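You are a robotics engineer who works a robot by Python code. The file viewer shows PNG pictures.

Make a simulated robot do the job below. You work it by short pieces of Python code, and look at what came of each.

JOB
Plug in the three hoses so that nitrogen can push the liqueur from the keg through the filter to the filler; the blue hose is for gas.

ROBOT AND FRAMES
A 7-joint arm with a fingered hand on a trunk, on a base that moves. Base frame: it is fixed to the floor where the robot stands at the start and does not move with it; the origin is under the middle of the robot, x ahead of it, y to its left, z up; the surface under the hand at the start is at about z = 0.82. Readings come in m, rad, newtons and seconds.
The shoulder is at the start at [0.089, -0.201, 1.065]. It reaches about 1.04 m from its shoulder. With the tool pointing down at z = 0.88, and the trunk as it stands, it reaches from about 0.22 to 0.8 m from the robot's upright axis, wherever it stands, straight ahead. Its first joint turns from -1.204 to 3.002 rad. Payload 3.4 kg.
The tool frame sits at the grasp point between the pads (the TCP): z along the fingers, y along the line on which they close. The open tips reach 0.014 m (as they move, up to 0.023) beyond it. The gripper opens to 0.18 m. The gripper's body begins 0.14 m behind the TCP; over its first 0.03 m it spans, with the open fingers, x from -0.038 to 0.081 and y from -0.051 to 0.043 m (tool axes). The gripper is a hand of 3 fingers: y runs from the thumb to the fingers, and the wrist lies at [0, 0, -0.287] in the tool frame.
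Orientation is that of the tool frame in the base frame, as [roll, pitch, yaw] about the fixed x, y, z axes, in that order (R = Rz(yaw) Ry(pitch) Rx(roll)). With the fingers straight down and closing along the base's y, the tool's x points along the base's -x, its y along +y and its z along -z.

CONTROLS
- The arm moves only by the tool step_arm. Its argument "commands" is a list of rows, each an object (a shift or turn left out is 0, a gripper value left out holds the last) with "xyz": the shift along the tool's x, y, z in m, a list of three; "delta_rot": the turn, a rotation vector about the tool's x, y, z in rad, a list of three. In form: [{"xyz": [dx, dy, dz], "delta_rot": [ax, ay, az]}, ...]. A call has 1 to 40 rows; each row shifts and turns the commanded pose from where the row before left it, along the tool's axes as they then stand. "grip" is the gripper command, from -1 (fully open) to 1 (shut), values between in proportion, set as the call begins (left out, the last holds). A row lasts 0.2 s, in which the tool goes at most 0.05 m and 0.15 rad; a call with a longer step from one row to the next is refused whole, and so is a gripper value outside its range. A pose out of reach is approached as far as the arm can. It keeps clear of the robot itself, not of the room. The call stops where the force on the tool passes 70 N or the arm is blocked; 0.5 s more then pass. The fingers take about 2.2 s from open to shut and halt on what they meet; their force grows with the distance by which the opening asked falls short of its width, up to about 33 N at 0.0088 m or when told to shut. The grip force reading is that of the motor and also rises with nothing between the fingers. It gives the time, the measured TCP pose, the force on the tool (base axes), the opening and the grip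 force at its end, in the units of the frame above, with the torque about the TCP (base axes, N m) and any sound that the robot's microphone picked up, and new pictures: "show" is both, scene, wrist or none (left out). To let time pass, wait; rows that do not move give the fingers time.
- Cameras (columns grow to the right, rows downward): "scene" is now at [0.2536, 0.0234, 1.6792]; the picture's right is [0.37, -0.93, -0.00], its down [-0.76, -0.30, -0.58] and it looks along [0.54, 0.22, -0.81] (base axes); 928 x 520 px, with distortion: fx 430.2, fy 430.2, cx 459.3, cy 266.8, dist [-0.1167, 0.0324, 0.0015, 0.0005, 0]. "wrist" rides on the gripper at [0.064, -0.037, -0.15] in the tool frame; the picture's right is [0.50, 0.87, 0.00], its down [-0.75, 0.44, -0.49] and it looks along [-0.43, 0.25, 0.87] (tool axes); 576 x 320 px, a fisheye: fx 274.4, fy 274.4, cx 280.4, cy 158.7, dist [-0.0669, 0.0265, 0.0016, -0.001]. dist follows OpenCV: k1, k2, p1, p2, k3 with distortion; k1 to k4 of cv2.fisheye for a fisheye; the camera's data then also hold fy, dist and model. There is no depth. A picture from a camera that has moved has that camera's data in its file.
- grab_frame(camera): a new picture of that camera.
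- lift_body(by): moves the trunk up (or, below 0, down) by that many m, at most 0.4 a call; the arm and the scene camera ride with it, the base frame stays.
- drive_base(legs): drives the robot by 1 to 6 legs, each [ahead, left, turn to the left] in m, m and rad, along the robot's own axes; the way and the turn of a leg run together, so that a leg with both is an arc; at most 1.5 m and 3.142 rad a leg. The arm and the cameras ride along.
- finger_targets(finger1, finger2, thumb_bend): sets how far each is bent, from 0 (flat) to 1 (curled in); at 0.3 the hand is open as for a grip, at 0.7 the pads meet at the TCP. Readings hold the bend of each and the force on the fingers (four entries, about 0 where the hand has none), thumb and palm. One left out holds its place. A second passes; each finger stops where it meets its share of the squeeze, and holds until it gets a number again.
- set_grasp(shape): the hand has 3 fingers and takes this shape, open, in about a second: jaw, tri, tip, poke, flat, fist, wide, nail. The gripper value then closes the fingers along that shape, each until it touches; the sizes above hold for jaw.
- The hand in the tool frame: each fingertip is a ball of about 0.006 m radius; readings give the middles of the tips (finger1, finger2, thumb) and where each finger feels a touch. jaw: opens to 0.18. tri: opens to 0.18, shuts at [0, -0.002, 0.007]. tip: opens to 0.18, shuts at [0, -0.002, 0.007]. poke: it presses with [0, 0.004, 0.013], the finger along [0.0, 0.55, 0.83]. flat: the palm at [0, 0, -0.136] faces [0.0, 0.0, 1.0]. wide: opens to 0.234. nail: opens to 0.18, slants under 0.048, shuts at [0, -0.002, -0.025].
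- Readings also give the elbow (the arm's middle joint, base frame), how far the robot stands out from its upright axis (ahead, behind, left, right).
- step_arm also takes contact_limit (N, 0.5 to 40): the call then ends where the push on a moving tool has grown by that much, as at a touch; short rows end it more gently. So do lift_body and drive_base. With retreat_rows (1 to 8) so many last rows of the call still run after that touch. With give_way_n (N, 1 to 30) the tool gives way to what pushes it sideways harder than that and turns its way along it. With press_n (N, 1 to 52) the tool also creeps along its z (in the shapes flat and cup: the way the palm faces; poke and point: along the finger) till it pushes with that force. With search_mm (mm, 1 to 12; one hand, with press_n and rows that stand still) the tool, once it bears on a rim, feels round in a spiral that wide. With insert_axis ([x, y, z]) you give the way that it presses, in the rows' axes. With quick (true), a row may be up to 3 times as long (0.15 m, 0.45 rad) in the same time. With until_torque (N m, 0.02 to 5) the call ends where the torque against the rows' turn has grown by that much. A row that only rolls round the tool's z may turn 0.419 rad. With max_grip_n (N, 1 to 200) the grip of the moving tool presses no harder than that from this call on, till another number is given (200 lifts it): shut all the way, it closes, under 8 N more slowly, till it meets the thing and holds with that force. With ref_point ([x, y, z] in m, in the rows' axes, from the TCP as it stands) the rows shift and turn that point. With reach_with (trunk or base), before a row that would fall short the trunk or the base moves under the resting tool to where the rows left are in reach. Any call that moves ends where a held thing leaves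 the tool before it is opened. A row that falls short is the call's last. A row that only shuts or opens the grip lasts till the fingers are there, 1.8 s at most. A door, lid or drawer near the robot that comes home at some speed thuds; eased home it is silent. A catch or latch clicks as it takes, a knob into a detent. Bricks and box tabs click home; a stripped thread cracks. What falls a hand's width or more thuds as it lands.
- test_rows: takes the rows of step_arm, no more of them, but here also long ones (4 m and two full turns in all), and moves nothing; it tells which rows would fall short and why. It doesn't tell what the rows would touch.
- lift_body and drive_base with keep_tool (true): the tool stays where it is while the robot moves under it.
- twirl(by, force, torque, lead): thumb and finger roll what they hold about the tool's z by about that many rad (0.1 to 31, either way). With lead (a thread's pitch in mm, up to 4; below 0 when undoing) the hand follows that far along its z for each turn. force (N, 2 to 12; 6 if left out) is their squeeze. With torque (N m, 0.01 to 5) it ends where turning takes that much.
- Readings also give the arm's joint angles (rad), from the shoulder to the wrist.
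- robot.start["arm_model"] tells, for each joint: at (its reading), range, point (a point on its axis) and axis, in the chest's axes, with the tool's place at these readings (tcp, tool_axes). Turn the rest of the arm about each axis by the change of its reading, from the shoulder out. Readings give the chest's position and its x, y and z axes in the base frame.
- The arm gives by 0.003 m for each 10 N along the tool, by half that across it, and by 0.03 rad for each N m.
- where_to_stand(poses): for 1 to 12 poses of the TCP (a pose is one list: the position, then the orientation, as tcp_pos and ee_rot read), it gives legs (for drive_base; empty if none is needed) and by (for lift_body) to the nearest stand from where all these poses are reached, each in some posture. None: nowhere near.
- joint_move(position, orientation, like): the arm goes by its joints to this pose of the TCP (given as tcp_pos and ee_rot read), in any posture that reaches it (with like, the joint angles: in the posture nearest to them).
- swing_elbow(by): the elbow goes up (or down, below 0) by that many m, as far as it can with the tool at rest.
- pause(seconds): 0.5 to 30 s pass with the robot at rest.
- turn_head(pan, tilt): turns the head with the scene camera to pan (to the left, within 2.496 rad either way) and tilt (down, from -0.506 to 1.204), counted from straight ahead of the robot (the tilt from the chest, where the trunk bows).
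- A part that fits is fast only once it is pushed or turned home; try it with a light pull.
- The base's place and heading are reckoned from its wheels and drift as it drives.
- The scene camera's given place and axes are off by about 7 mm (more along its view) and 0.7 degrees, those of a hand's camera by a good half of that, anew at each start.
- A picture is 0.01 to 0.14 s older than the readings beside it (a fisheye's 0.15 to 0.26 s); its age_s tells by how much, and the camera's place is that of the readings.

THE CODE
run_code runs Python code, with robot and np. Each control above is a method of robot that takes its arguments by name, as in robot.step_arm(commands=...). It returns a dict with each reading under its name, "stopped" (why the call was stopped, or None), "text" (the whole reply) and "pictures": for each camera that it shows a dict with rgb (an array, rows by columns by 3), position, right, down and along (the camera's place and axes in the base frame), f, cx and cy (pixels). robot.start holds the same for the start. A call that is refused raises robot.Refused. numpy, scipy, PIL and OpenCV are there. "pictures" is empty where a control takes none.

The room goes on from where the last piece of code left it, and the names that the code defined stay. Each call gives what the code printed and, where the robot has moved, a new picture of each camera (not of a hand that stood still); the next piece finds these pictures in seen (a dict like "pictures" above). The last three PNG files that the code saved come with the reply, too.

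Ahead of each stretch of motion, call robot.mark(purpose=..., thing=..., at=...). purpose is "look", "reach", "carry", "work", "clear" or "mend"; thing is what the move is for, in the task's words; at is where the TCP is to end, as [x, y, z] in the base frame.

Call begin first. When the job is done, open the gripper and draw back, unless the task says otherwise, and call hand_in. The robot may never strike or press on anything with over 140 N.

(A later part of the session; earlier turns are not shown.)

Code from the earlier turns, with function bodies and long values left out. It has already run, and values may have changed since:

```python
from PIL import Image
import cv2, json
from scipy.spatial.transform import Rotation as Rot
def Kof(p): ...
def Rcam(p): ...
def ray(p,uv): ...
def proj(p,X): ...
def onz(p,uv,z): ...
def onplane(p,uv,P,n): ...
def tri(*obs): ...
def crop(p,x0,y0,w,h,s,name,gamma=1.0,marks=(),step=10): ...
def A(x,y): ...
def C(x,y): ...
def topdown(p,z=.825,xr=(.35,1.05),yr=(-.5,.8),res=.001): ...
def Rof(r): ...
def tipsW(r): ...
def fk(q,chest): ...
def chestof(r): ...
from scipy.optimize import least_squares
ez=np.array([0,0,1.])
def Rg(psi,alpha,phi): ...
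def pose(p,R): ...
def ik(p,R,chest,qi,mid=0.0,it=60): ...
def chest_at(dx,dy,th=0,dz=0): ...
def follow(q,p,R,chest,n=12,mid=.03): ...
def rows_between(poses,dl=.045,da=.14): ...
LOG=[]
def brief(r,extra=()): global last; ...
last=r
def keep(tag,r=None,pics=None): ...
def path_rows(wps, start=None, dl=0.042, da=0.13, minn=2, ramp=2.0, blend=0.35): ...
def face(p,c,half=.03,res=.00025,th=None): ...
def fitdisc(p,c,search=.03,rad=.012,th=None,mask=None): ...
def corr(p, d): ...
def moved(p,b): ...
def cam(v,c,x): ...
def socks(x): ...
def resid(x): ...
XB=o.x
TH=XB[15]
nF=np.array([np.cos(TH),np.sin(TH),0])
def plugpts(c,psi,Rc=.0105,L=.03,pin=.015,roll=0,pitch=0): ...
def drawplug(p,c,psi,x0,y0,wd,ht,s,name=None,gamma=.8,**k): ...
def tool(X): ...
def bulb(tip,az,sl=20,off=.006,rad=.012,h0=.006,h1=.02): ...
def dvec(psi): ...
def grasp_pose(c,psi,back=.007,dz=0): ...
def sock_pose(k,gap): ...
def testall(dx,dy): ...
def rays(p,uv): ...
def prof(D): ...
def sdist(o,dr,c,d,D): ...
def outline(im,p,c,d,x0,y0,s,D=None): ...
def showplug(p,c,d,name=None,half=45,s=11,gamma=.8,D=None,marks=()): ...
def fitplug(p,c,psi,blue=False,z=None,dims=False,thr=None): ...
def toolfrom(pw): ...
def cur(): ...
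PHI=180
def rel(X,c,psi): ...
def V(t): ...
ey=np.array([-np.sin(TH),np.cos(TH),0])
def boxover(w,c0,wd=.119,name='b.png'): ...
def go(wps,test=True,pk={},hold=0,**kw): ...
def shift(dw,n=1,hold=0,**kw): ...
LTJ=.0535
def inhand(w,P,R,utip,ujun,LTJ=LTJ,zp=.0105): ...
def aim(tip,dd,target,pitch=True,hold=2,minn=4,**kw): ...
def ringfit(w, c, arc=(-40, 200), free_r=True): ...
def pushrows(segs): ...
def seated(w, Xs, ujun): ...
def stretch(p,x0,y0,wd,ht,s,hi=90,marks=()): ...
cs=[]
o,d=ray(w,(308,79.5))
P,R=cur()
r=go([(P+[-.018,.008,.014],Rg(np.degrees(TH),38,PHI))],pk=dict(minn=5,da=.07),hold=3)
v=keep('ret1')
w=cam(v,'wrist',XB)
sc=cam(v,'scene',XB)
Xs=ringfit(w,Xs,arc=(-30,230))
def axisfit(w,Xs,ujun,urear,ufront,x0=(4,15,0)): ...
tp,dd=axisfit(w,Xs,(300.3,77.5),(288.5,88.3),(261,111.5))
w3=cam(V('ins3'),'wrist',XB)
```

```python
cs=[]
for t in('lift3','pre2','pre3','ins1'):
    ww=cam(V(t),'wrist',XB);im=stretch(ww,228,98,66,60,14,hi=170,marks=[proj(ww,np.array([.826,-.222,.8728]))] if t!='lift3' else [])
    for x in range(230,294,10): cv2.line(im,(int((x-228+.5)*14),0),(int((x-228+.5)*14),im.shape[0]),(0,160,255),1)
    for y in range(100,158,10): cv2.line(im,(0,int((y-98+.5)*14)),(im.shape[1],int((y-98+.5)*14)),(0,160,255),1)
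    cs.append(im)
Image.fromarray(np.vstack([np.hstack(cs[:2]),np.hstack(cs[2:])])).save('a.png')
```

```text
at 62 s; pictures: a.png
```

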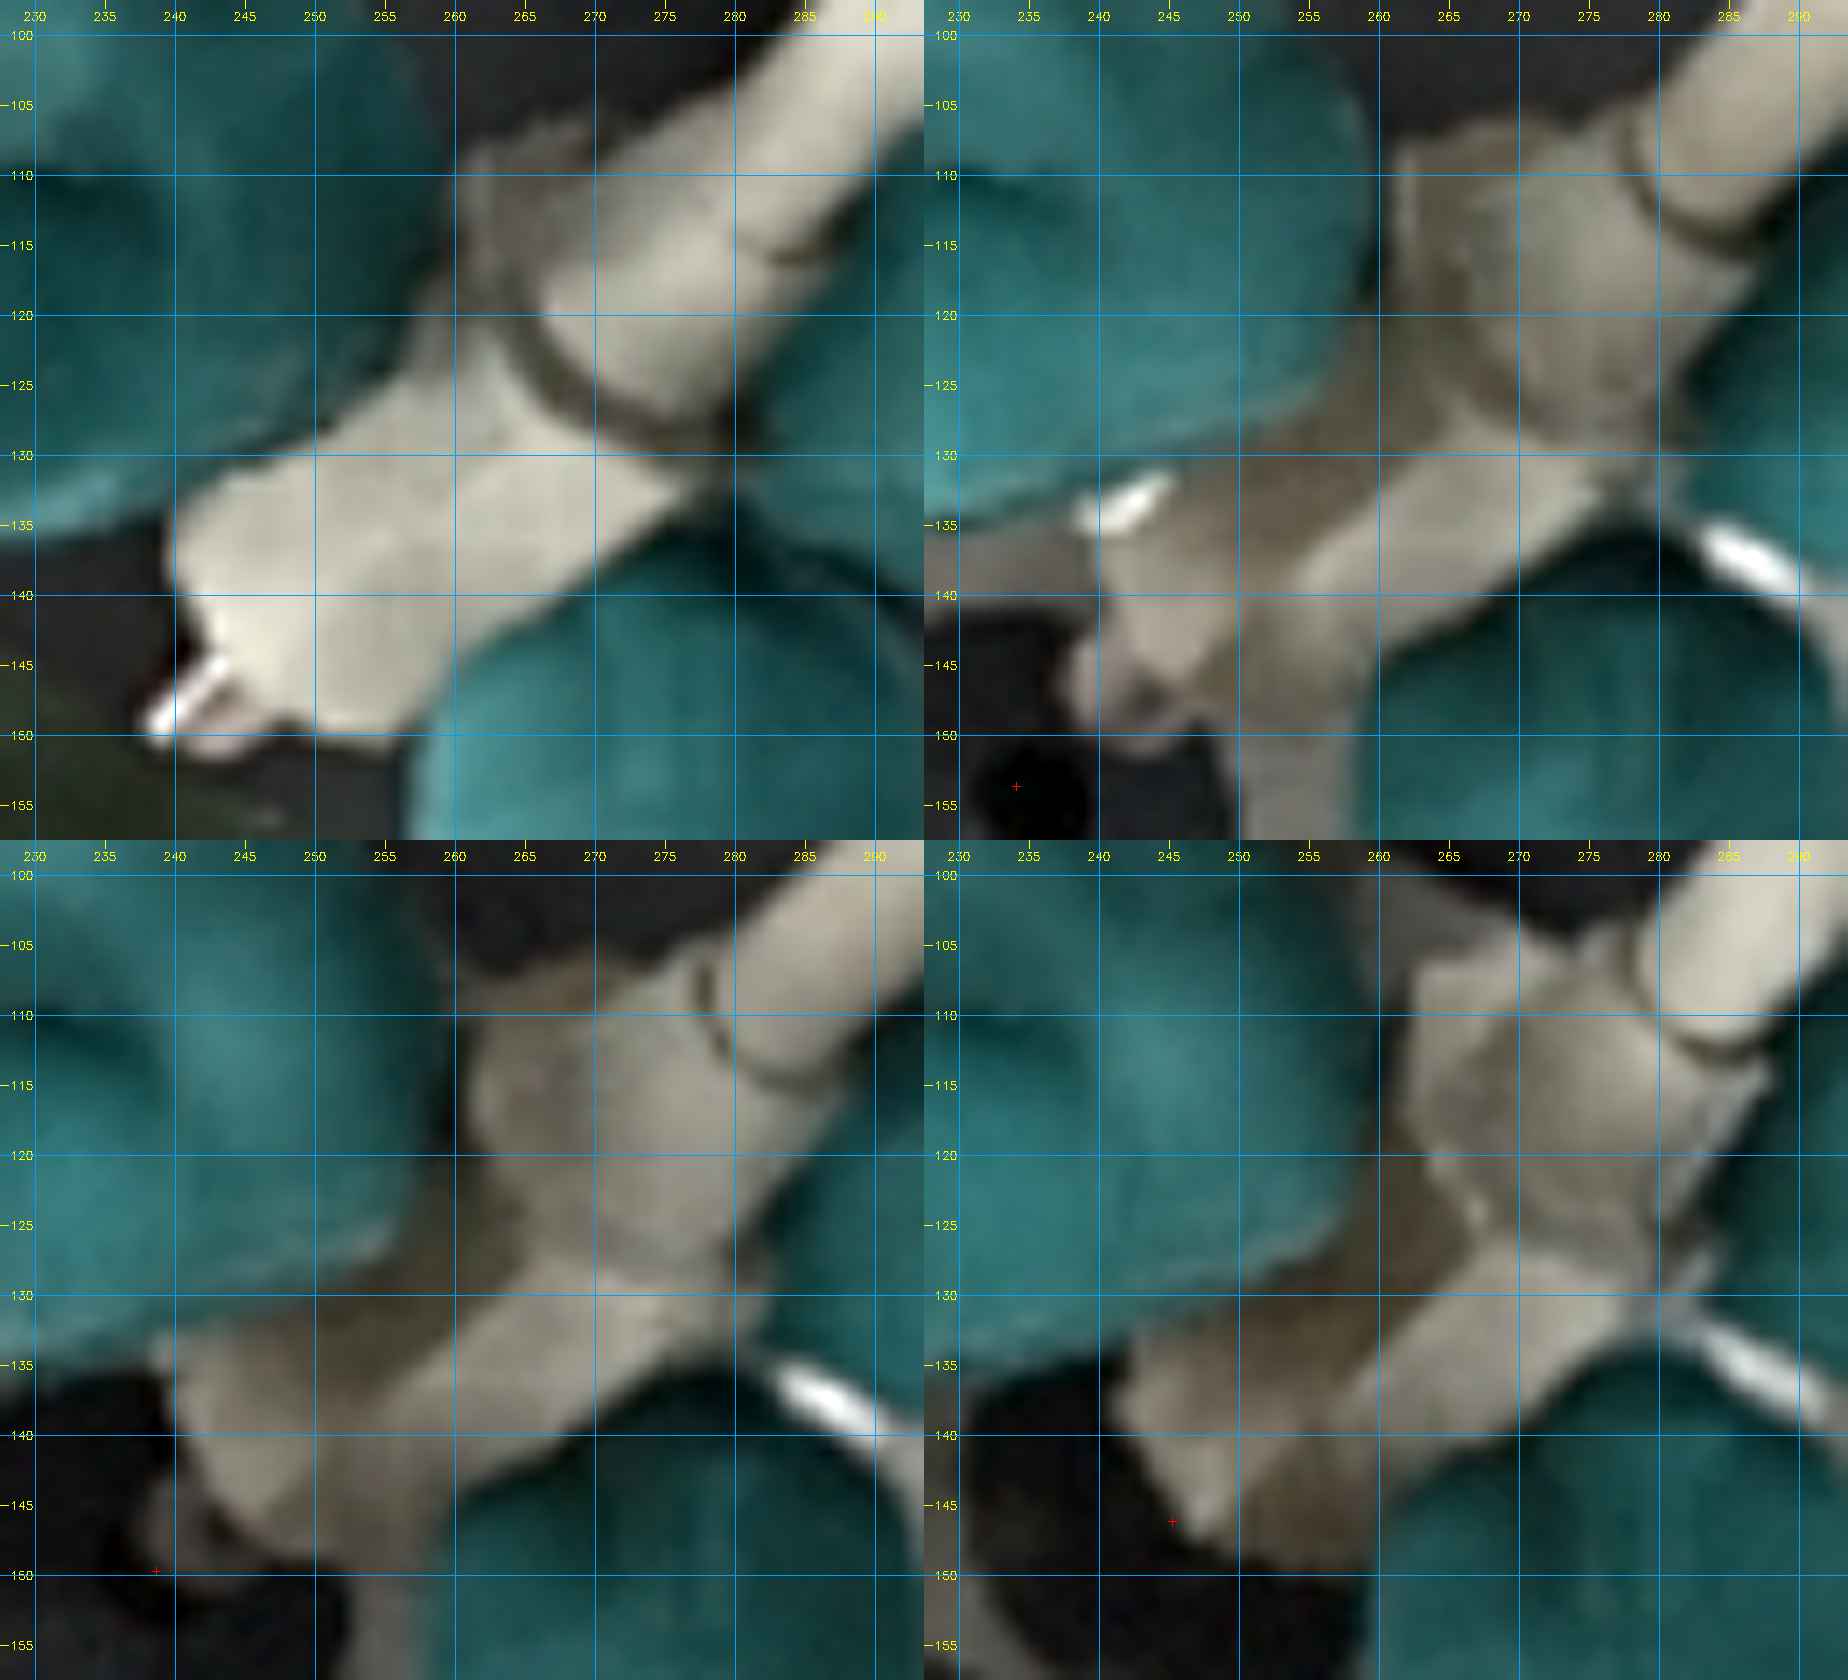

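```python
def Rplug(d,alpha,phi=180):
    yaw=np.degrees(np.arctan2(d[1],d[0]));pit=np.degrees(np.arcsin(d[2]));return Rg(yaw,alpha+pit,phi)
def dfrom(pitch,yaw): return Rot.from_euler('yz',[-pitch,yaw+np.degrees(TH)],degrees=True).apply([1,0,0])
dd=dfrom(25,-14);tp=Xs+dd*.003
Rq=Rplug(dd,35);CT=np.array([0,-.0165,.0075]);pq=tp-dd*.034-Rq@CT;print(pq,Rq)
P,R=cur()
hov=pq-Rq[:,2]*.012+ez*.012
for nm,t in[('cam',[.085,-.045,-.14]),('dip',[.033,.016,-.019]),('pip',[.055,.026,-.07]),('palm',[.045,0,-.14]),('wrist',[.07,0,-.287])]: print(nm,pq+Rq@np.array(t))
robot.mark(purpose='mend',thing='white hose plug at FILLER IN',at=[float(x) for x in pq])
r=go([(hov,Rq)],pk=dict(minn=6,da=.09),hold=3)
v=keep('air1');w=cam(v,'wrist',XB)
showplug(w,tp-dd*.029,dd,'a.png',half=45,s=12,gamma=.55,marks=[proj(w,Xs)]);pass
```

```text
[ 0.7958 -0.1992  0.8624] [[-0.4881  0.2167  0.8454]
 [ 0.1083  0.9762 -0.1877]
 [-0.866   0.     -0.5   ]]
cam [ 0.6262 -0.2076  0.8587]
dip [ 0.7671 -0.1764  0.8433]
pip [ 0.7154 -0.1547  0.8497]
palm [ 0.6555 -0.168   0.8934]
wrist [ 0.519  -0.1377  0.9452]
{'stopped': None, 't': 65.1, 'tcp_pos': [0.7848, -0.197, 0.8807], 'ee_rot': [3.139, 1.05, 2.923], 'force': [-0.8, -0.7, -0.9], 'torque': [0.01, -0.04, 0.04], 'finger_gap': 0.0289, 'gripper_force': 0.0, 'bend': [0.7, 0.7, 0.55], 'finger forces': [0.0, 0.1, 0.0, 0.1, 0.0, 0.0], 'fingertips': [[0.0064, 0.0039, 0.0073], [-0.0062, 0.0025, 0.008], [0.0003, -0.0398, 0.0072]], 'joint angles': [1.71, 1.663, -1.477, 1.99, -2.302, 0.737, 2.454]}
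  + mean force [0.06, -0.04, 0.12]
  + joints allow a turn about the tool's z of [0.524, -5.411]
rows 8 err mm [-0.8937 -0.0987  0.3389] deg [ 0.0375 -0.1728  0.1189]
at 65 s; pictures: scene, wrist, a.png
```

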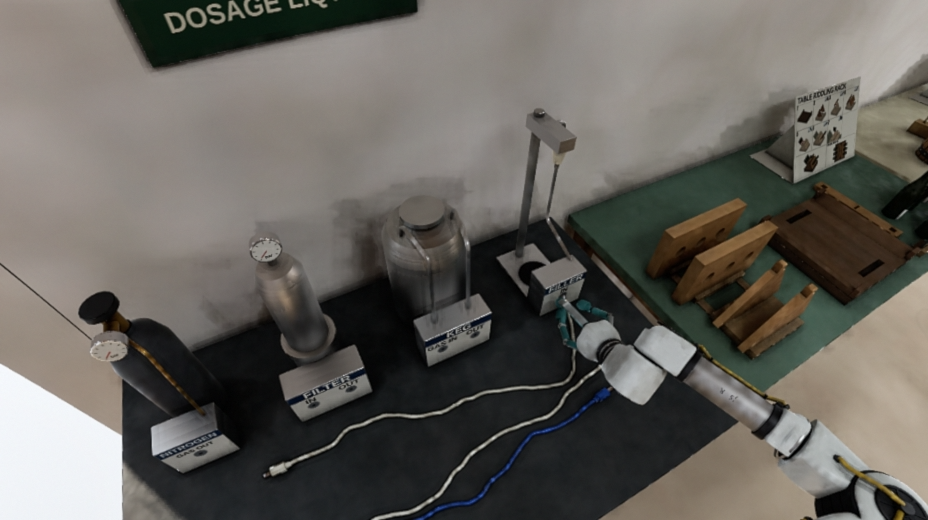

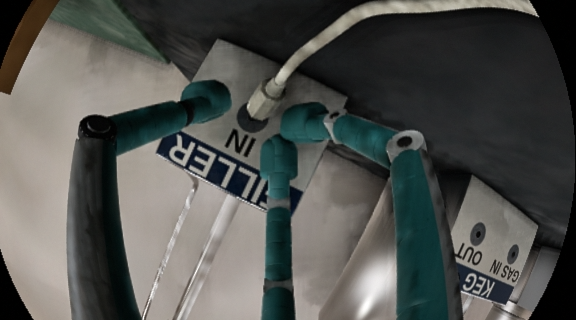

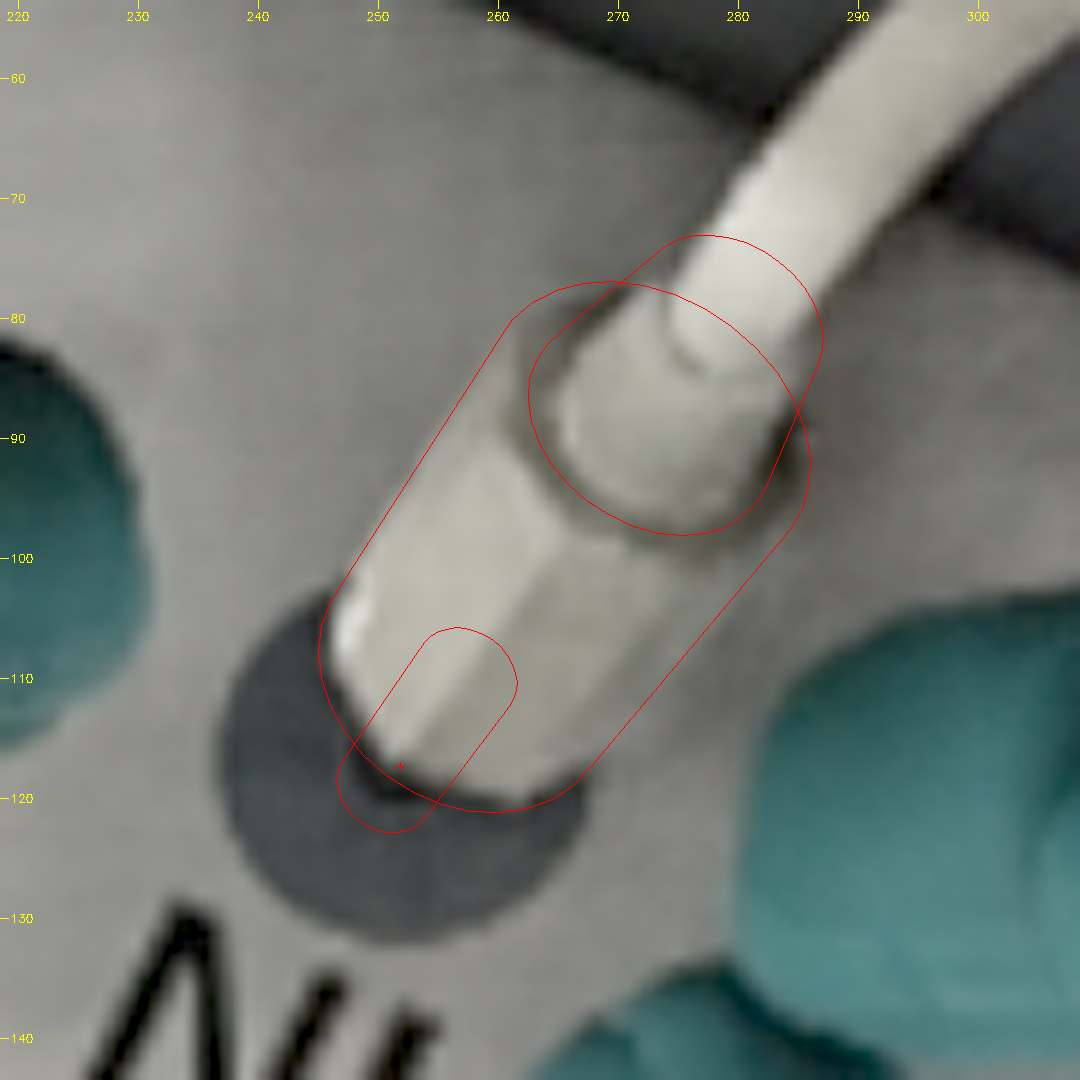

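```python
Xs2=ringfit(w,Xs,arc=(-30,230));print(Xs2)
wr=cam(V('ret1'),'wrist',XB);J,e=tri((w,(279.7,79.5)),(wr,(300.3,77.5)));print('junction',J,e,tp-dd*.054)
tp2=tp+(Xs2-Xs)
CT=np.array([0,-.016,.007]);pq=tp2-dd*.034-Rq@CT
r=go([(pq,Rq)],pk=dict(dl=.005,ramp=0),contact_limit=4,hold=2)
v=keep('air2');w=cam(v,'wrist',XB)
P,R=cur();T=P+np.array(last['fingertips'])@R.T
up=np.cross(dd,np.cross(ez,dd));up/=np.linalg.norm(up);lf=np.cross(up,dd)
print(((T-(tp2-dd*.029))@np.c_[dd,lf,up])*1000)
showplug(w,tp2-dd*.029,dd,'a.png',half=45,s=12,gamma=.55,marks=[proj(w,Xs2)]+list(proj(w,T)));pass
```

```text
ring [ 0.019  -0.7326 12.0976] 40 inl 38 px [252.312  116.4759]
[ 0.826  -0.2228  0.871 ]
junction [ 0.7801 -0.2124  0.8509] [0.0004 0.0004] [ 0.7809 -0.2127  0.8502]
{'stopped': None, 't': 66.9, 'tcp_pos': [0.7961, -0.1975, 0.8623], 'ee_rot': [3.139, 1.05, 2.925], 'force': [0.2, 0.5, 0.6], 'torque': [-0.02, 0.01, -0.01], 'finger_gap': 0.0289, 'gripper_force': 0.0, 'bend': [0.7, 0.7, 0.55], 'finger forces': [0.0, 0.0, 0.0, 0.1, 0.0, 0.1], 'fingertips': [[0.0064, 0.0039, 0.0073], [-0.0062, 0.0025, 0.008], [0.0003, -0.0398, 0.0072]], 'joint angles': [1.684, 1.63, -1.497, 1.958, -2.354, 0.707, 2.499]}
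  + mean force [-0.08, 0.19, -0.03]
  + joints allow a turn about the tool's z of [0.524, -5.411]
rows 5 err mm [-0.0539  2.2541  0.9215] deg [ 0.0377 -0.1728  0.2335]
[[ -9.0486  22.0305  -3.9061]
 [  1.6455  20.6364   2.7948]
 [ -4.0751 -21.6672  -0.3447]]
at 67 s; pictures: scene, wrist, a.png
```

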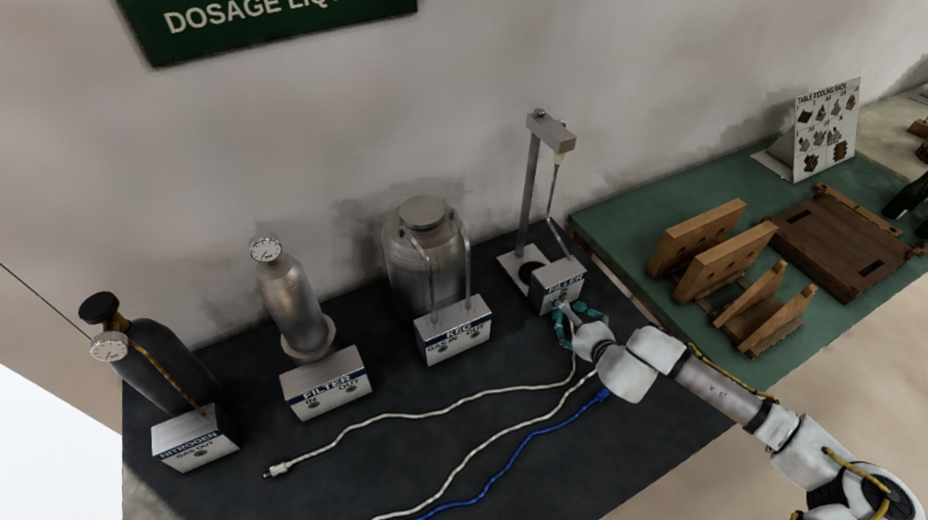

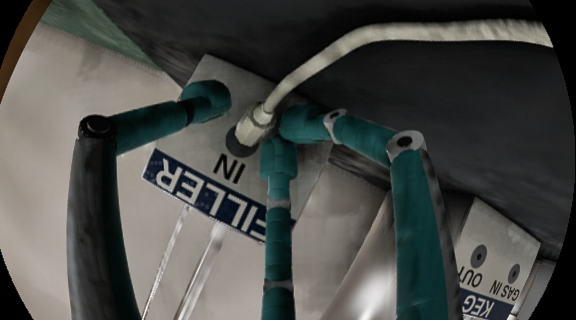

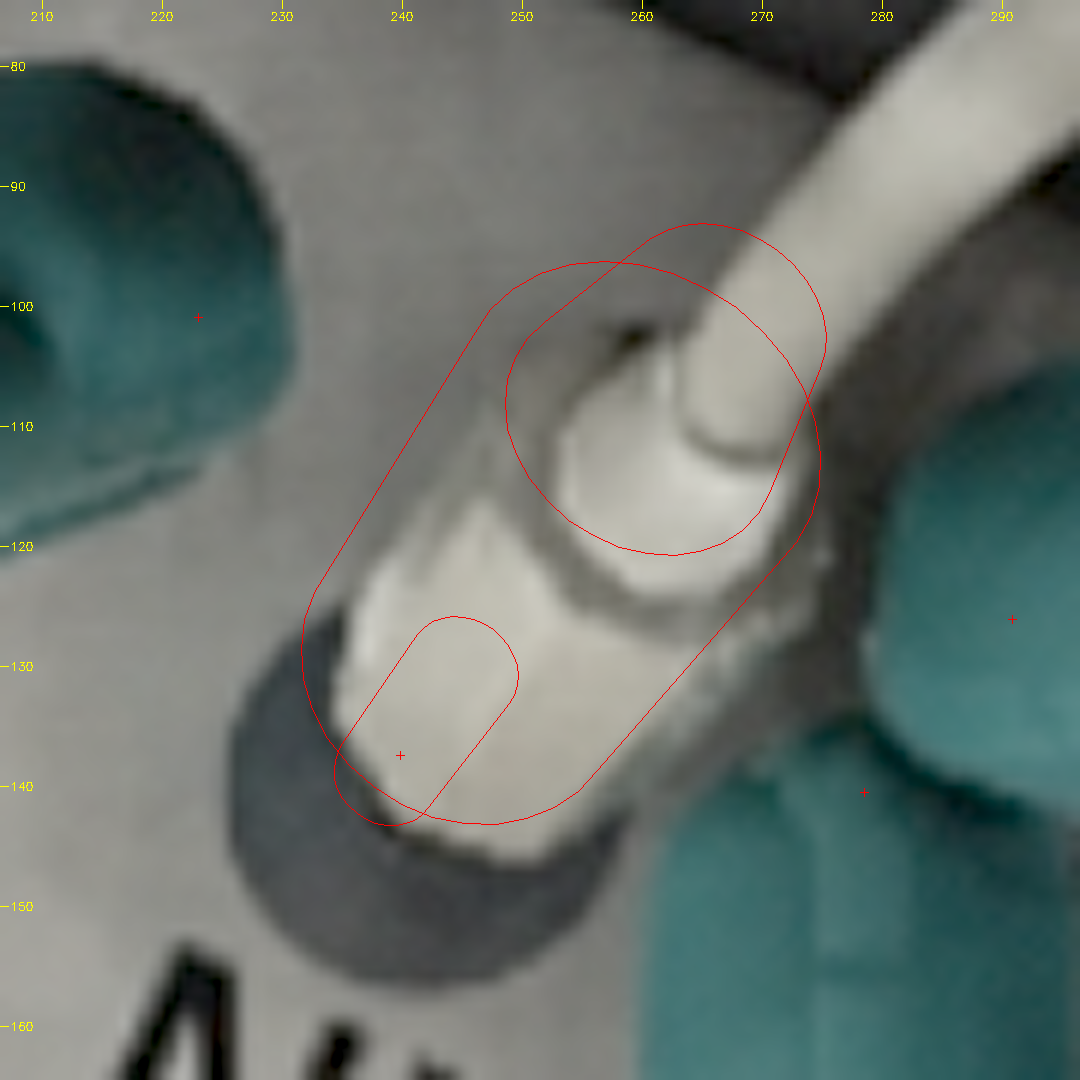

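```python
Xs3=ringfit(w,Xs2,arc=(-20,200));print(Xs3)
tp3=tp+(Xs3-Xs);print(proj(w,tp3-dd*.054),'seen (268.5,106.5)')
o_,d_=ray(w,(268.5,106.5));Jm=tp3-dd*.054;Jn=o_+d_*((Jm-o_)@d_);d3=(tp3-Jn)/np.linalg.norm(tp3-Jn)
rr=((T-(tp3-d3*.029))@np.c_[dd,lf,up])*1000;print(rr)
mv=up*(-.0008-rr[2,2]*1e-3)+lf*(.017-rr[:2,1].mean()*1e-3)+dd*(-.0045-rr[2,0]*1e-3);print(mv)
r=shift(mv,1)
r=robot.finger_targets(thumb_bend=.68);brief(r)
v=keep('air3');w=cam(v,'wrist',XB)
stretch(w,215,85,100,85,12,hi=200,marks=[proj(w,Xs3)]);Image.fromarray(stretch(w,215,85,100,85,12,hi=200,marks=[proj(w,Xs3)])).save('a.png')
```

```text
ring [-2.1903  1.0236 12.0723] 36 inl 36 px [241.9835 140.1107]
[ 0.826  -0.2206  0.872 ]
[270.0743 103.7104] seen (268.5,106.5)
[[ -9.0108  19.9106  -5.8158]
 [  1.6833  18.5166   0.8852]
 [ -4.0374 -23.7871  -2.2544]]
[-0.0015 -0.0019  0.0011]
{'stopped': None, 't': 67.7, 'tcp_pos': [0.793, -0.2006, 0.8625], 'ee_rot': [3.138, 1.05, 2.923], 'force': [0.4, 1.0, 1.0], 'torque': [0.01, 0.01, 0.05], 'finger_gap': 0.0289, 'gripper_force': 0.1, 'bend': [0.7, 0.7, 0.55], 'finger forces': [0.0, 0.0, 0.0, 0.1, 0.0, 0.1], 'fingertips': [[0.0064, 0.0039, 0.0073], [-0.0062, 0.0025, 0.008], [0.0003, -0.0398, 0.0072]], 'joint angles': [1.684, 1.637, -1.494, 1.958, -2.346, 0.703, 2.491]}
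  + joints allow a turn about the tool's z of [0.524, -5.411]
{'stopped': None, 't': 68.9, 'tcp_pos': [0.7937, -0.203, 0.8616], 'ee_rot': [3.14, 1.053, 2.915], 'force': [-1.0, -2.9, 0.7], 'torque': [0.04, -0.05, -0.13], 'finger_gap': 0.0106, 'gripper_force': 20.4, 'bend': [0.68, 0.69, 0.68], 'finger forces': [12.2, 6.5, 0.0, 0.0, 22.2, 0.1], 'fingertips': [[0.006, 0.0079, 0.0092], [-0.0073, 0.006, 0.0064], [-0.0001, -0.016, 0.0093]], 'joint angles': [1.684, 1.637, -1.494, 1.958, -2.353, 0.709, 2.498]}
  + mean force [-0.94, -1.39, 0.19]
  + touch [[0.0057, 0.005, 0.0081], [-0.0061, 0.0028, 0.0114], [-0.0003, -0.013, 0.0099]]
at 69 s; pictures: scene, wrist, a.png
```

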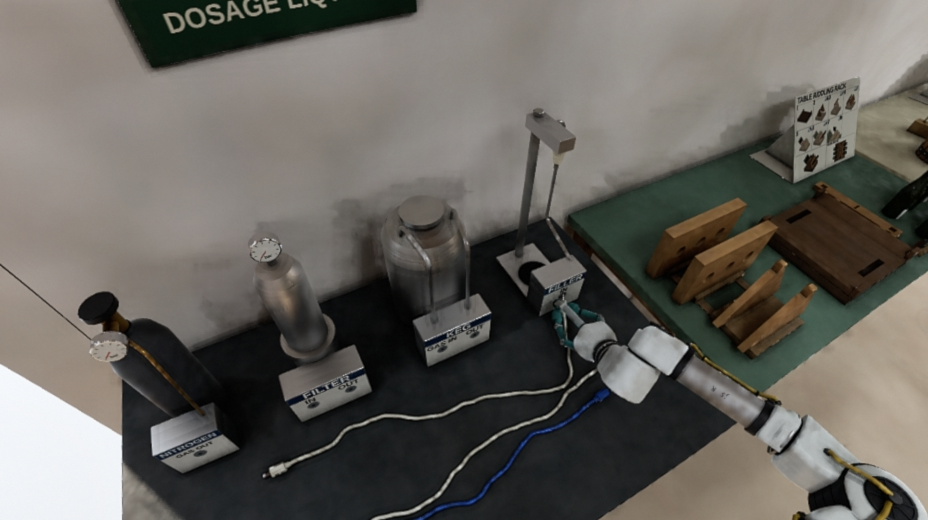

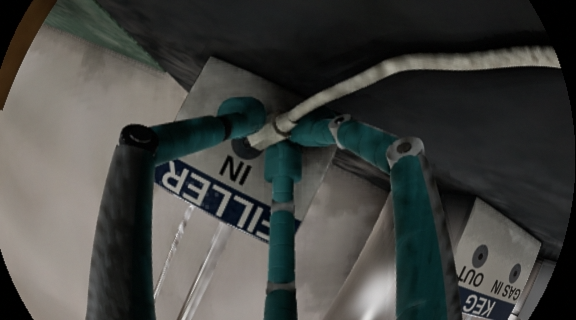

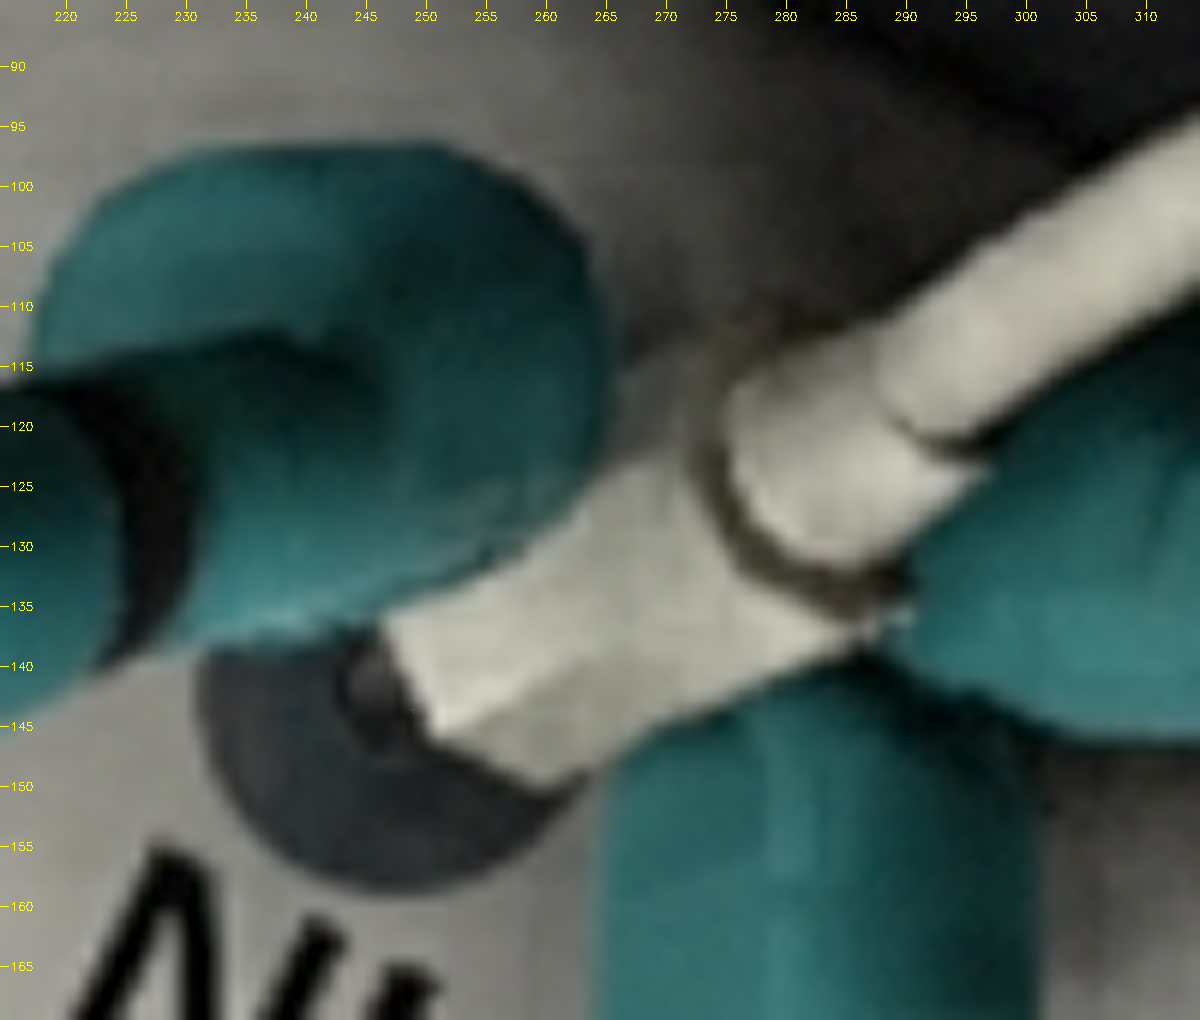

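```python
def through(w,P,R,Xh,ujun,zp=.009,verbose=True):
    # plug axis from the hole's centre through the hose junction's ray, passing the pinch at tool z = zp
    o,d2=ray(w,ujun)
    def mid(t):
        a=(Xh-P)@R;b=(o+d2*t-P)@R;return b+(a-b)*(0-b[0])/(a[0]-b[0])
    t=least_squares(lambda t:[mid(t[0])[2]-zp],[.155]).x[0];J=o+d2*t;L=np.linalg.norm(Xh-J);d=(Xh-J)/L
    if verbose: print('pinch',mid(t),'depth mm %.1f'%((.054-L)*1e3),'yaw',np.degrees(np.arctan2(d[1],d[0])-TH).round(1),'pitch',np.degrees(np.arcsin(d[2])).round(1),'pinch-hole %.1f'%(1e3*np.linalg.norm(P+R@mid(t)-Xh)))
    return d,P+R@mid(t),J
P,R=cur();Xh=ringfit(w,Xs3,arc=(0,200));print(Xh)
dd,pin,J=through(w,P,R,Xh,(293.2,116))
def square(dd,piv,adv=0,**kw):
    P,R=cur();ax=np.cross(dd,nF);Q=Rot.from_rotvec(ax/np.linalg.norm(ax)*np.arcsin(np.linalg.norm(ax)))
    wps=[]
    for s in(.33,.66,1):
        Qs=Rot.from_rotvec(Q.as_rotvec()*s).as_matrix();wps.append((piv+Qs@(P-piv)+nF*adv*s,Qs@R))
    return go(wps,**kw)
robot.mark(purpose='work',thing='white hose plug into FILLER IN',at=[.797,-.215,.88])
r=square(dd,Xh,pk=dict(da=.07),hold=3)
v=keep('sq1');w=cam(v,'wrist',XB)
Image.fromarray(stretch(w,215,85,100,85,12,hi=200,marks=[proj(w,Xh)])).save('a.png')
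```

```text
ring [ 1.1492 -0.4966 12.1072] 33 inl 26 px [247.8101 142.2668]
[ 0.826  -0.2217  0.8715]
pinch [ 0.     -0.0044  0.009 ] depth mm 2.9 yaw -28.0 pitch 25.7 pinch-hole 32.1
{'stopped': None, 't': 72.0, 'tcp_pos': [0.7881, -0.218, 0.8792], 'ee_rot': [-3.132, 0.59, -2.891], 'force': [0.8, -2.6, 0.9], 'torque': [-0.03, -0.08, -0.17], 'finger_gap': 0.0106, 'gripper_force': 21.8, 'bend': [0.69, 0.7, 0.65], 'finger forces': [13.5, 7.5, 0.0, 0.0, 22.6, 0.0], 'fingertips': [[0.0081, 0.0055, 0.0083], [-0.005, 0.0028, 0.0075], [-0.0002, -0.0188, 0.0088]], 'joint angles': [1.724, 1.48, -1.368, 1.426, -1.426, 1.129, 1.237]}
  + mean force [0.16, -3.34, 0.69]
  + touch [[0.0081, 0.0018, 0.0066], [-0.0042, 0.0003, 0.0115], [0.0003, -0.0166, 0.0092]]
  + joints allow a turn about the tool's z of [1.745, -4.189]
rows 12 err mm [0.1233 1.4375 0.2402] deg [-0.1112 -0.04    0.1834]
at 72 s; pictures: scene, wrist, a.png
```

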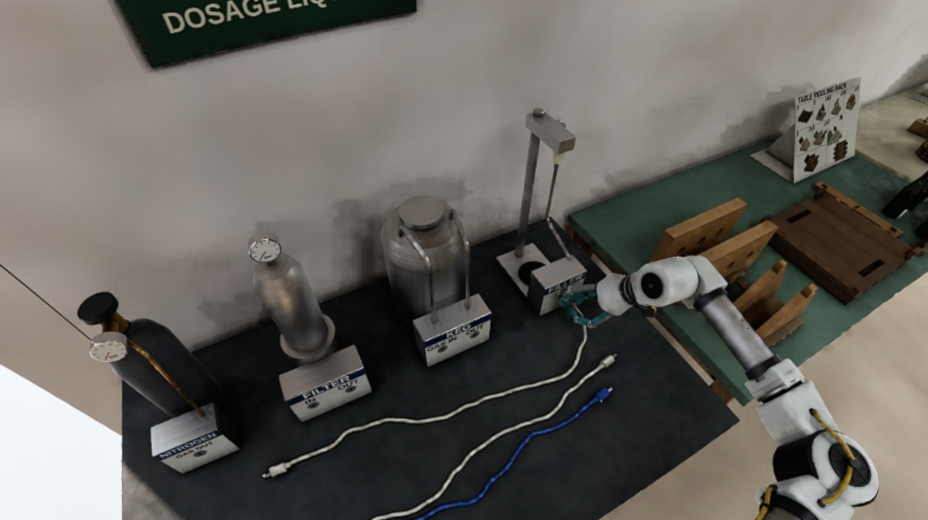

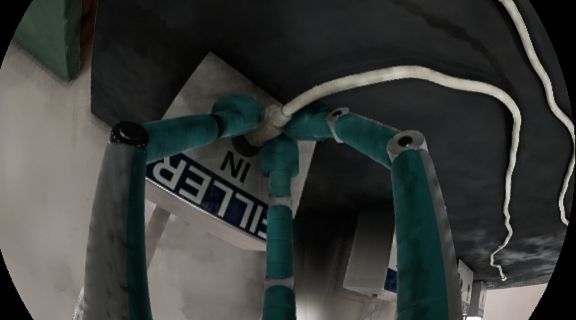

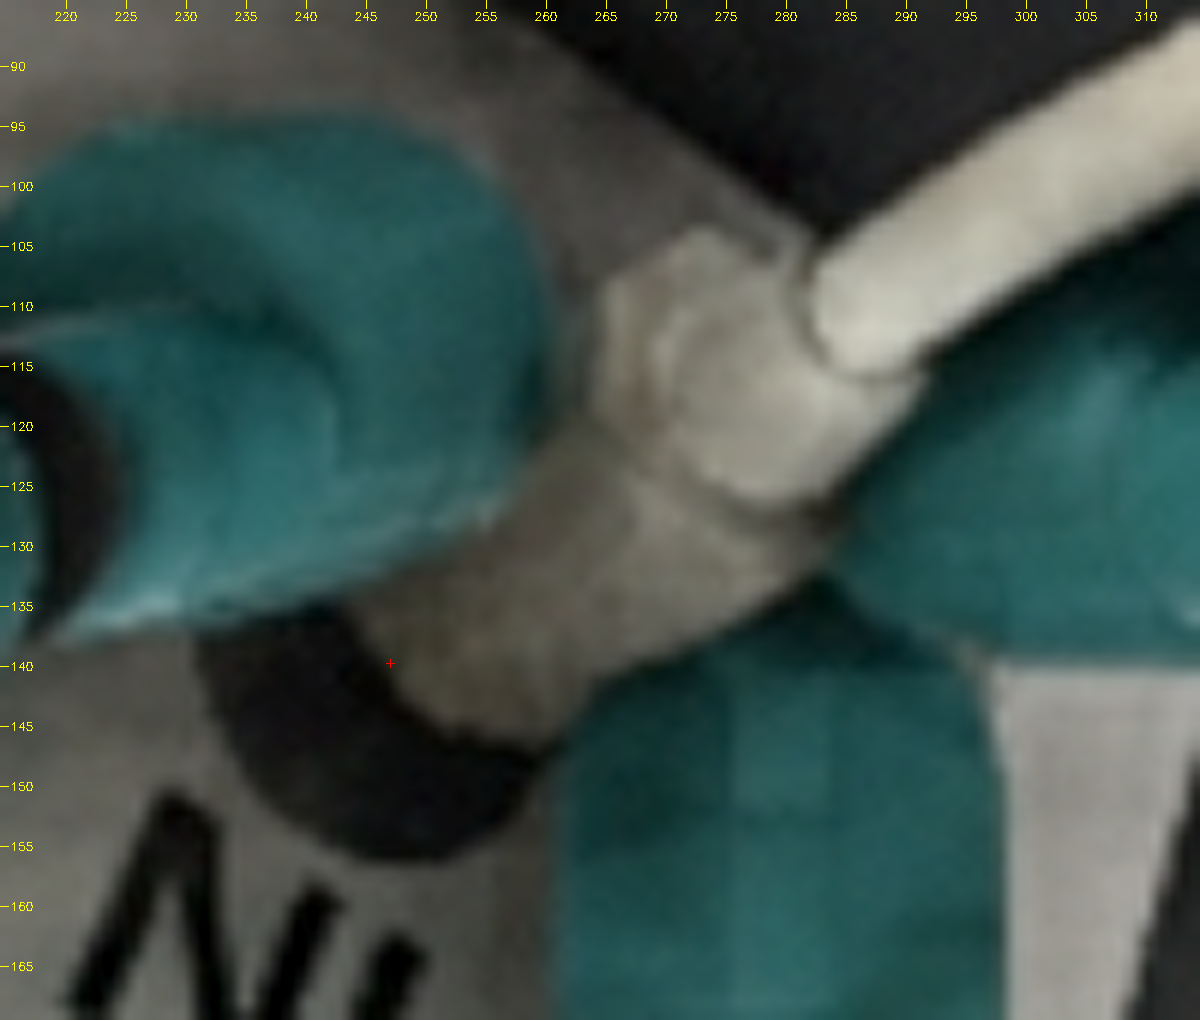

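```python
P,R=cur();Xh=ringfit(w,Xh,arc=(20,200),free_r=False);print(Xh)
dd,pin,J=through(w,P,R,Xh,(287.3,110.5))
print('in hand',dd@R,np.degrees(np.arcsin((dd@R)[1])))
im=outline(stretch(w,215,85,100,85,12,hi=200,marks=[proj(w,Xh)]),w,J+dd*.0248,dd,215,85,12);Image.fromarray(im).save('a.png')
```

```text
ring [ 0.5337  0.8471 12.0003] 28 inl 25 px [246.0662 140.3242]
[ 0.826  -0.2223  0.8724]
pinch [ 0.     -0.0084  0.009 ] depth mm 3.7 yaw 3.5 pitch 0.5 pinch-hole 30.0
in hand [-0.8238 -0.1614  0.5434] -9.288075216788826
at 72 s; pictures: a.png
```

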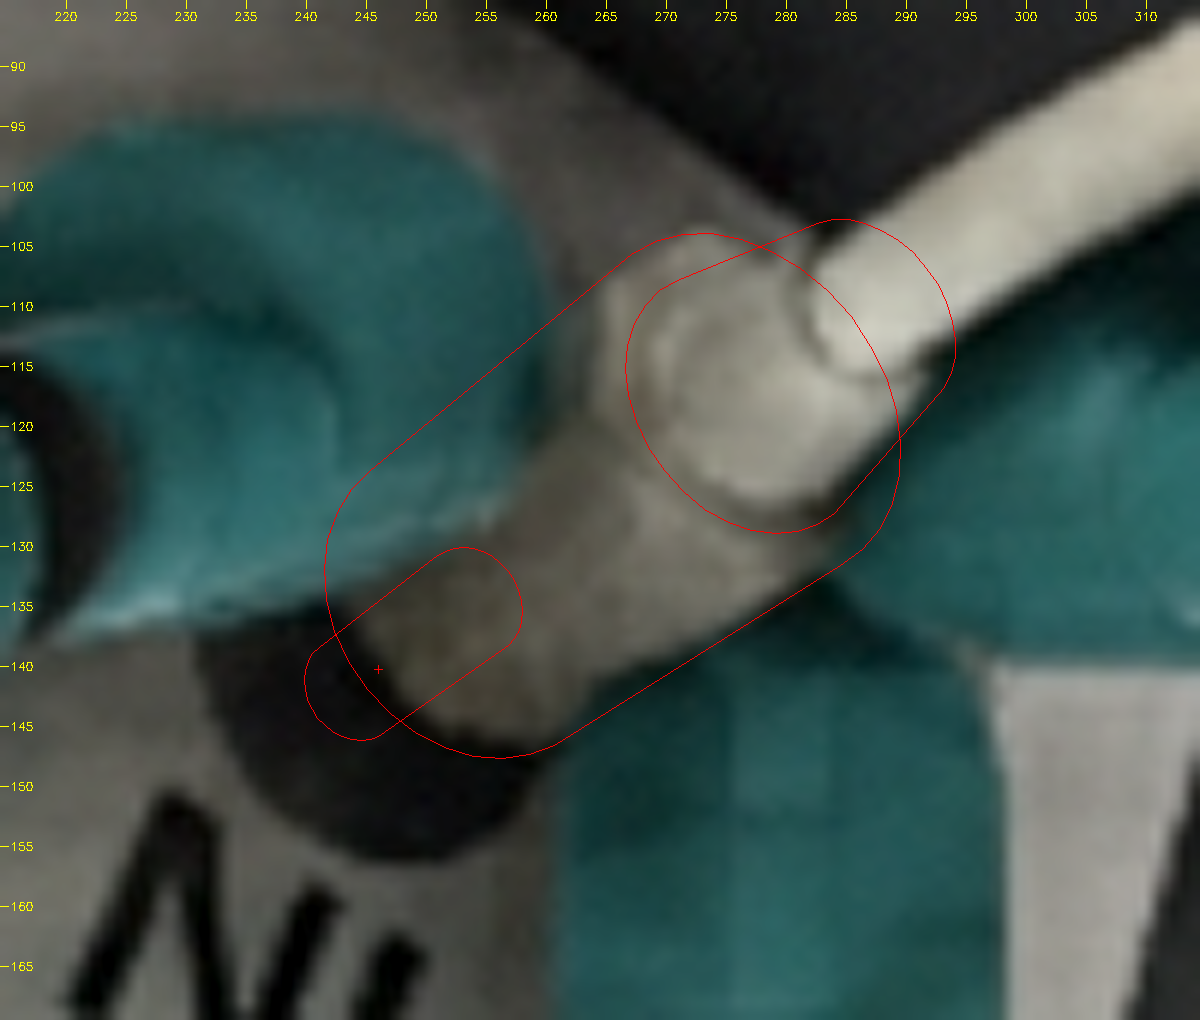

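```python
Q=Rot.from_rotvec(-ez*np.radians(9)).as_matrix()
r=go([(pin+ey*.0015+Q@(P-pin),Q@R)],pk=dict(minn=3,da=.07),hold=3)
B=np.array([nF,ey,ez]);Pa=cur()[0]
def step(dw,hold=3):
    r=robot.step_arm(commands=pushrows([(dw,1)])+[{'xyz':[0,0,0]}]*hold);global last;last=r;LOG.append(r)
    print('pos',(B@(np.array(r['tcp_pos'])-Pa)*1e3).round(1),'F',(B@np.array(r.get('mean force',r['force']))).round(1),'ff',r['finger forces'],'tips',(np.array(r['fingertips'])*1e3).round(1).tolist(),r['stopped'],[ (k,r[k]) for k in r if 'sound' in k or 'hear' in k])
    return r
for i in range(6):
    r=step(nF*.002)
    if r['stopped'] or B[0]@np.array(r['mean force'])<-6: break
v=keep('ins4');w=cam(v,'wrist',XB)
Image.fromarray(stretch(w,215,85,100,85,12,hi=200,marks=[proj(w,Xh)])).save('a.png')
```

```text
{'stopped': None, 't': 73.5, 'tcp_pos': [0.7897, -0.2149, 0.8792], 'ee_rot': [-3.131, 0.589, -3.049], 'force': [0.4, -0.8, -0.9], 'torque': [-0.03, -0.04, -0.03], 'finger_gap': 0.0098, 'gripper_force': 21.1, 'bend': [0.68, 0.7, 0.65], 'finger forces': [13.1, 8.0, 0.0, 0.0, 20.3, 0.0], 'fingertips': [[0.0089, 0.0032, 0.0076], [-0.0043, 0.004, 0.0075], [-0.0001, -0.0183, 0.0072]], 'joint angles': [1.737, 1.48, -1.358, 1.503, -1.562, 1.131, 1.497]}
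  + mean force [0.34, -0.44, 0.43]
  + touch [[0.0076, 0.0011, 0.0068], [-0.0034, 0.0003, 0.0126], [-0.0003, -0.0162, 0.0096]]
  + joints allow a turn about the tool's z of [1.396, -4.363]
rows 4 err mm [-0.5937  0.5131 -0.3318] deg [-0.1056  0.0506 -0.2561]
pos [ 2.   0.6 -0.8] F [-0.4 -0.6  0.9] ff [13.1, 8.1, 0.1, 0.1, 20.4, 0.0] tips [[8.9, 3.2, 7.6], [-4.3, 4.0, 7.5], [-0.1, -18.3, 7.2]] None []
pos [2.9 0.5 0.7] F [-2.2 -0.7  0.5] ff [13.1, 8.2, 0.1, 0.0, 20.6, 0.0] tips [[8.9, 3.2, 7.6], [-4.3, 4.0, 7.5], [-0.1, -18.3, 7.2]] None []
pos [ 2.5  0.7 -0.4] F [-3.8 -0.9  0.7] ff [13.0, 8.1, 0.1, 0.1, 20.8, 0.1] tips [[8.9, 3.2, 7.6], [-2.8, 3.9, 8.0], [-0.1, -18.3, 7.2]] None []
pos [6.7 0.3 0.5] F [-3.  -1.4  0.7] ff [13.0, 8.2, 0.0, 0.0, 21.2, 0.0] tips [[8.9, 3.2, 7.6], [-2.8, 3.9, 8.0], [-0.1, -18.3, 7.2]] None []
pos [7.  1.6 0.3] F [-4.4 -1.7  0.6] ff [13.0, 8.0, 0.0, 0.0, 21.3, 0.1] tips [[8.9, 3.2, 7.6], [-2.8, 3.9, 8.0], [-0.1, -18.3, 7.2]] None []
pos [ 9.5 -0.7 -0.4] F [-6.9 -1.2  0.9] ff [13.1, 8.2, 0.0, 0.1, 21.1, 0.0] tips [[9.6, 4.6, 8.7], [-2.8, 3.9, 8.0], [-0.1, -18.3, 7.2]] None []
at 79 s; pictures: scene, wrist, a.png
```

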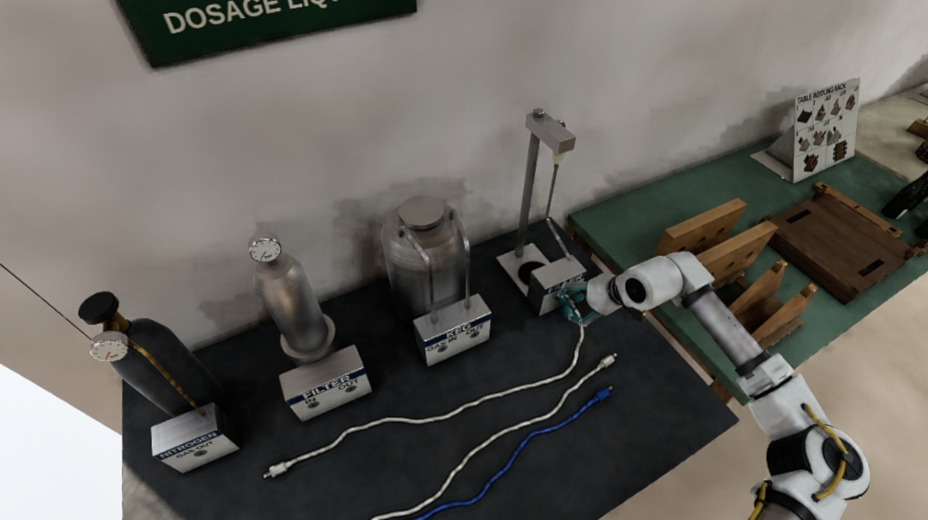

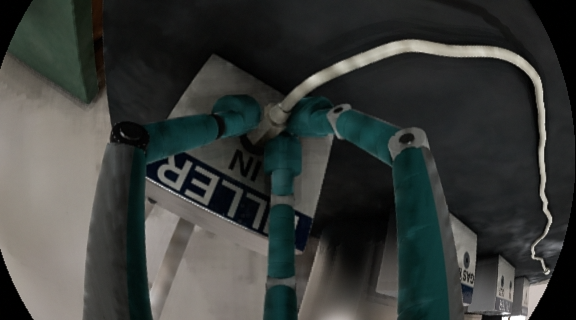

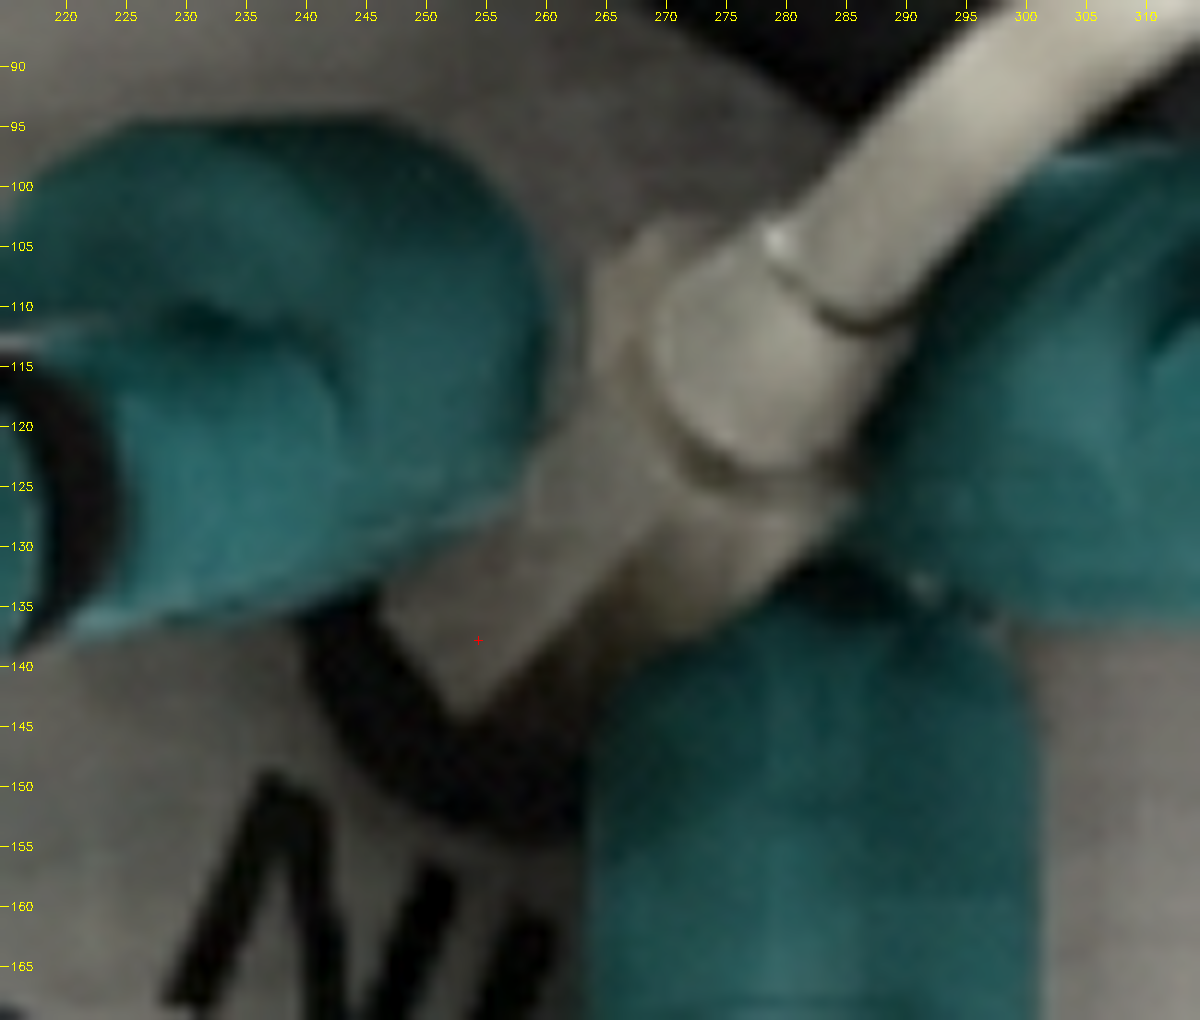

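```python
P,R=cur();Xh=ringfit(w,Xh,arc=(40,200),free_r=False);print(Xh)
dd,pin,J=through(w,P,R,Xh,(286,106));seated(w,Xh,(286,106))
for i in range(4):
    r=step(nF*.002-ey*.0002)
    if r['stopped'] or B[0]@np.array(r['mean force'])<-11: break
print(r['text'][-300:])
v=keep('ins5');w=cam(v,'wrist',XB)
Image.fromarray(stretch(w,215,85,100,85,12,hi=200,marks=[proj(w,Xh)])).save('a.png')
```

```text
ring [-0.9282 -0.1773 12.    ] 22 inl 14 px [255.626  138.3097]
[ 0.826  -0.2213  0.8722]
pinch [ 0.     -0.0081  0.009 ] depth mm 11.0 yaw 1.2 pitch 1.4 pinch-hole 20.7
junction 44.2 mm before the face (home = 38.5), -1.2 mm to the left
pos [11.  -0.1  0.3] F [-9.8 -1.   0.5] ff [13.0, 8.3, 0.0, 0.0, 21.1, 0.0] tips [[10.9, 4.6, 7.9], [-2.5, 3.8, 8.0], [-0.1, -18.3, 7.2]] None []
pos [11.9 -0.1  0.2] F [-12.2  -0.3   1.5] ff [12.9, 8.5, 0.0, 0.0, 20.6, 0.0] tips [[10.9, 4.6, 7.9], [-2.5, 3.8, 8.0], [-0.1, -18.3, 7.2]] None []
6, -4.363]
trunk travel left (down, up): [-0.178, 0.365]
robot x, y, heading: [0.1261, 0.324, 0.003]
stands out: [0.699, 0.291, 0.268, 0.67]
chest position: [0.19, 0.3124, 1.0721]
chest axes: [[0.9739, 0.0036, -0.2271], [-0.0022, 1.0, 0.0066], [0.2271, -0.0059, 0.9739]]
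head pan, tilt: [-0.45, 0.85]
at 81 s; pictures: scene, wrist, a.png
```

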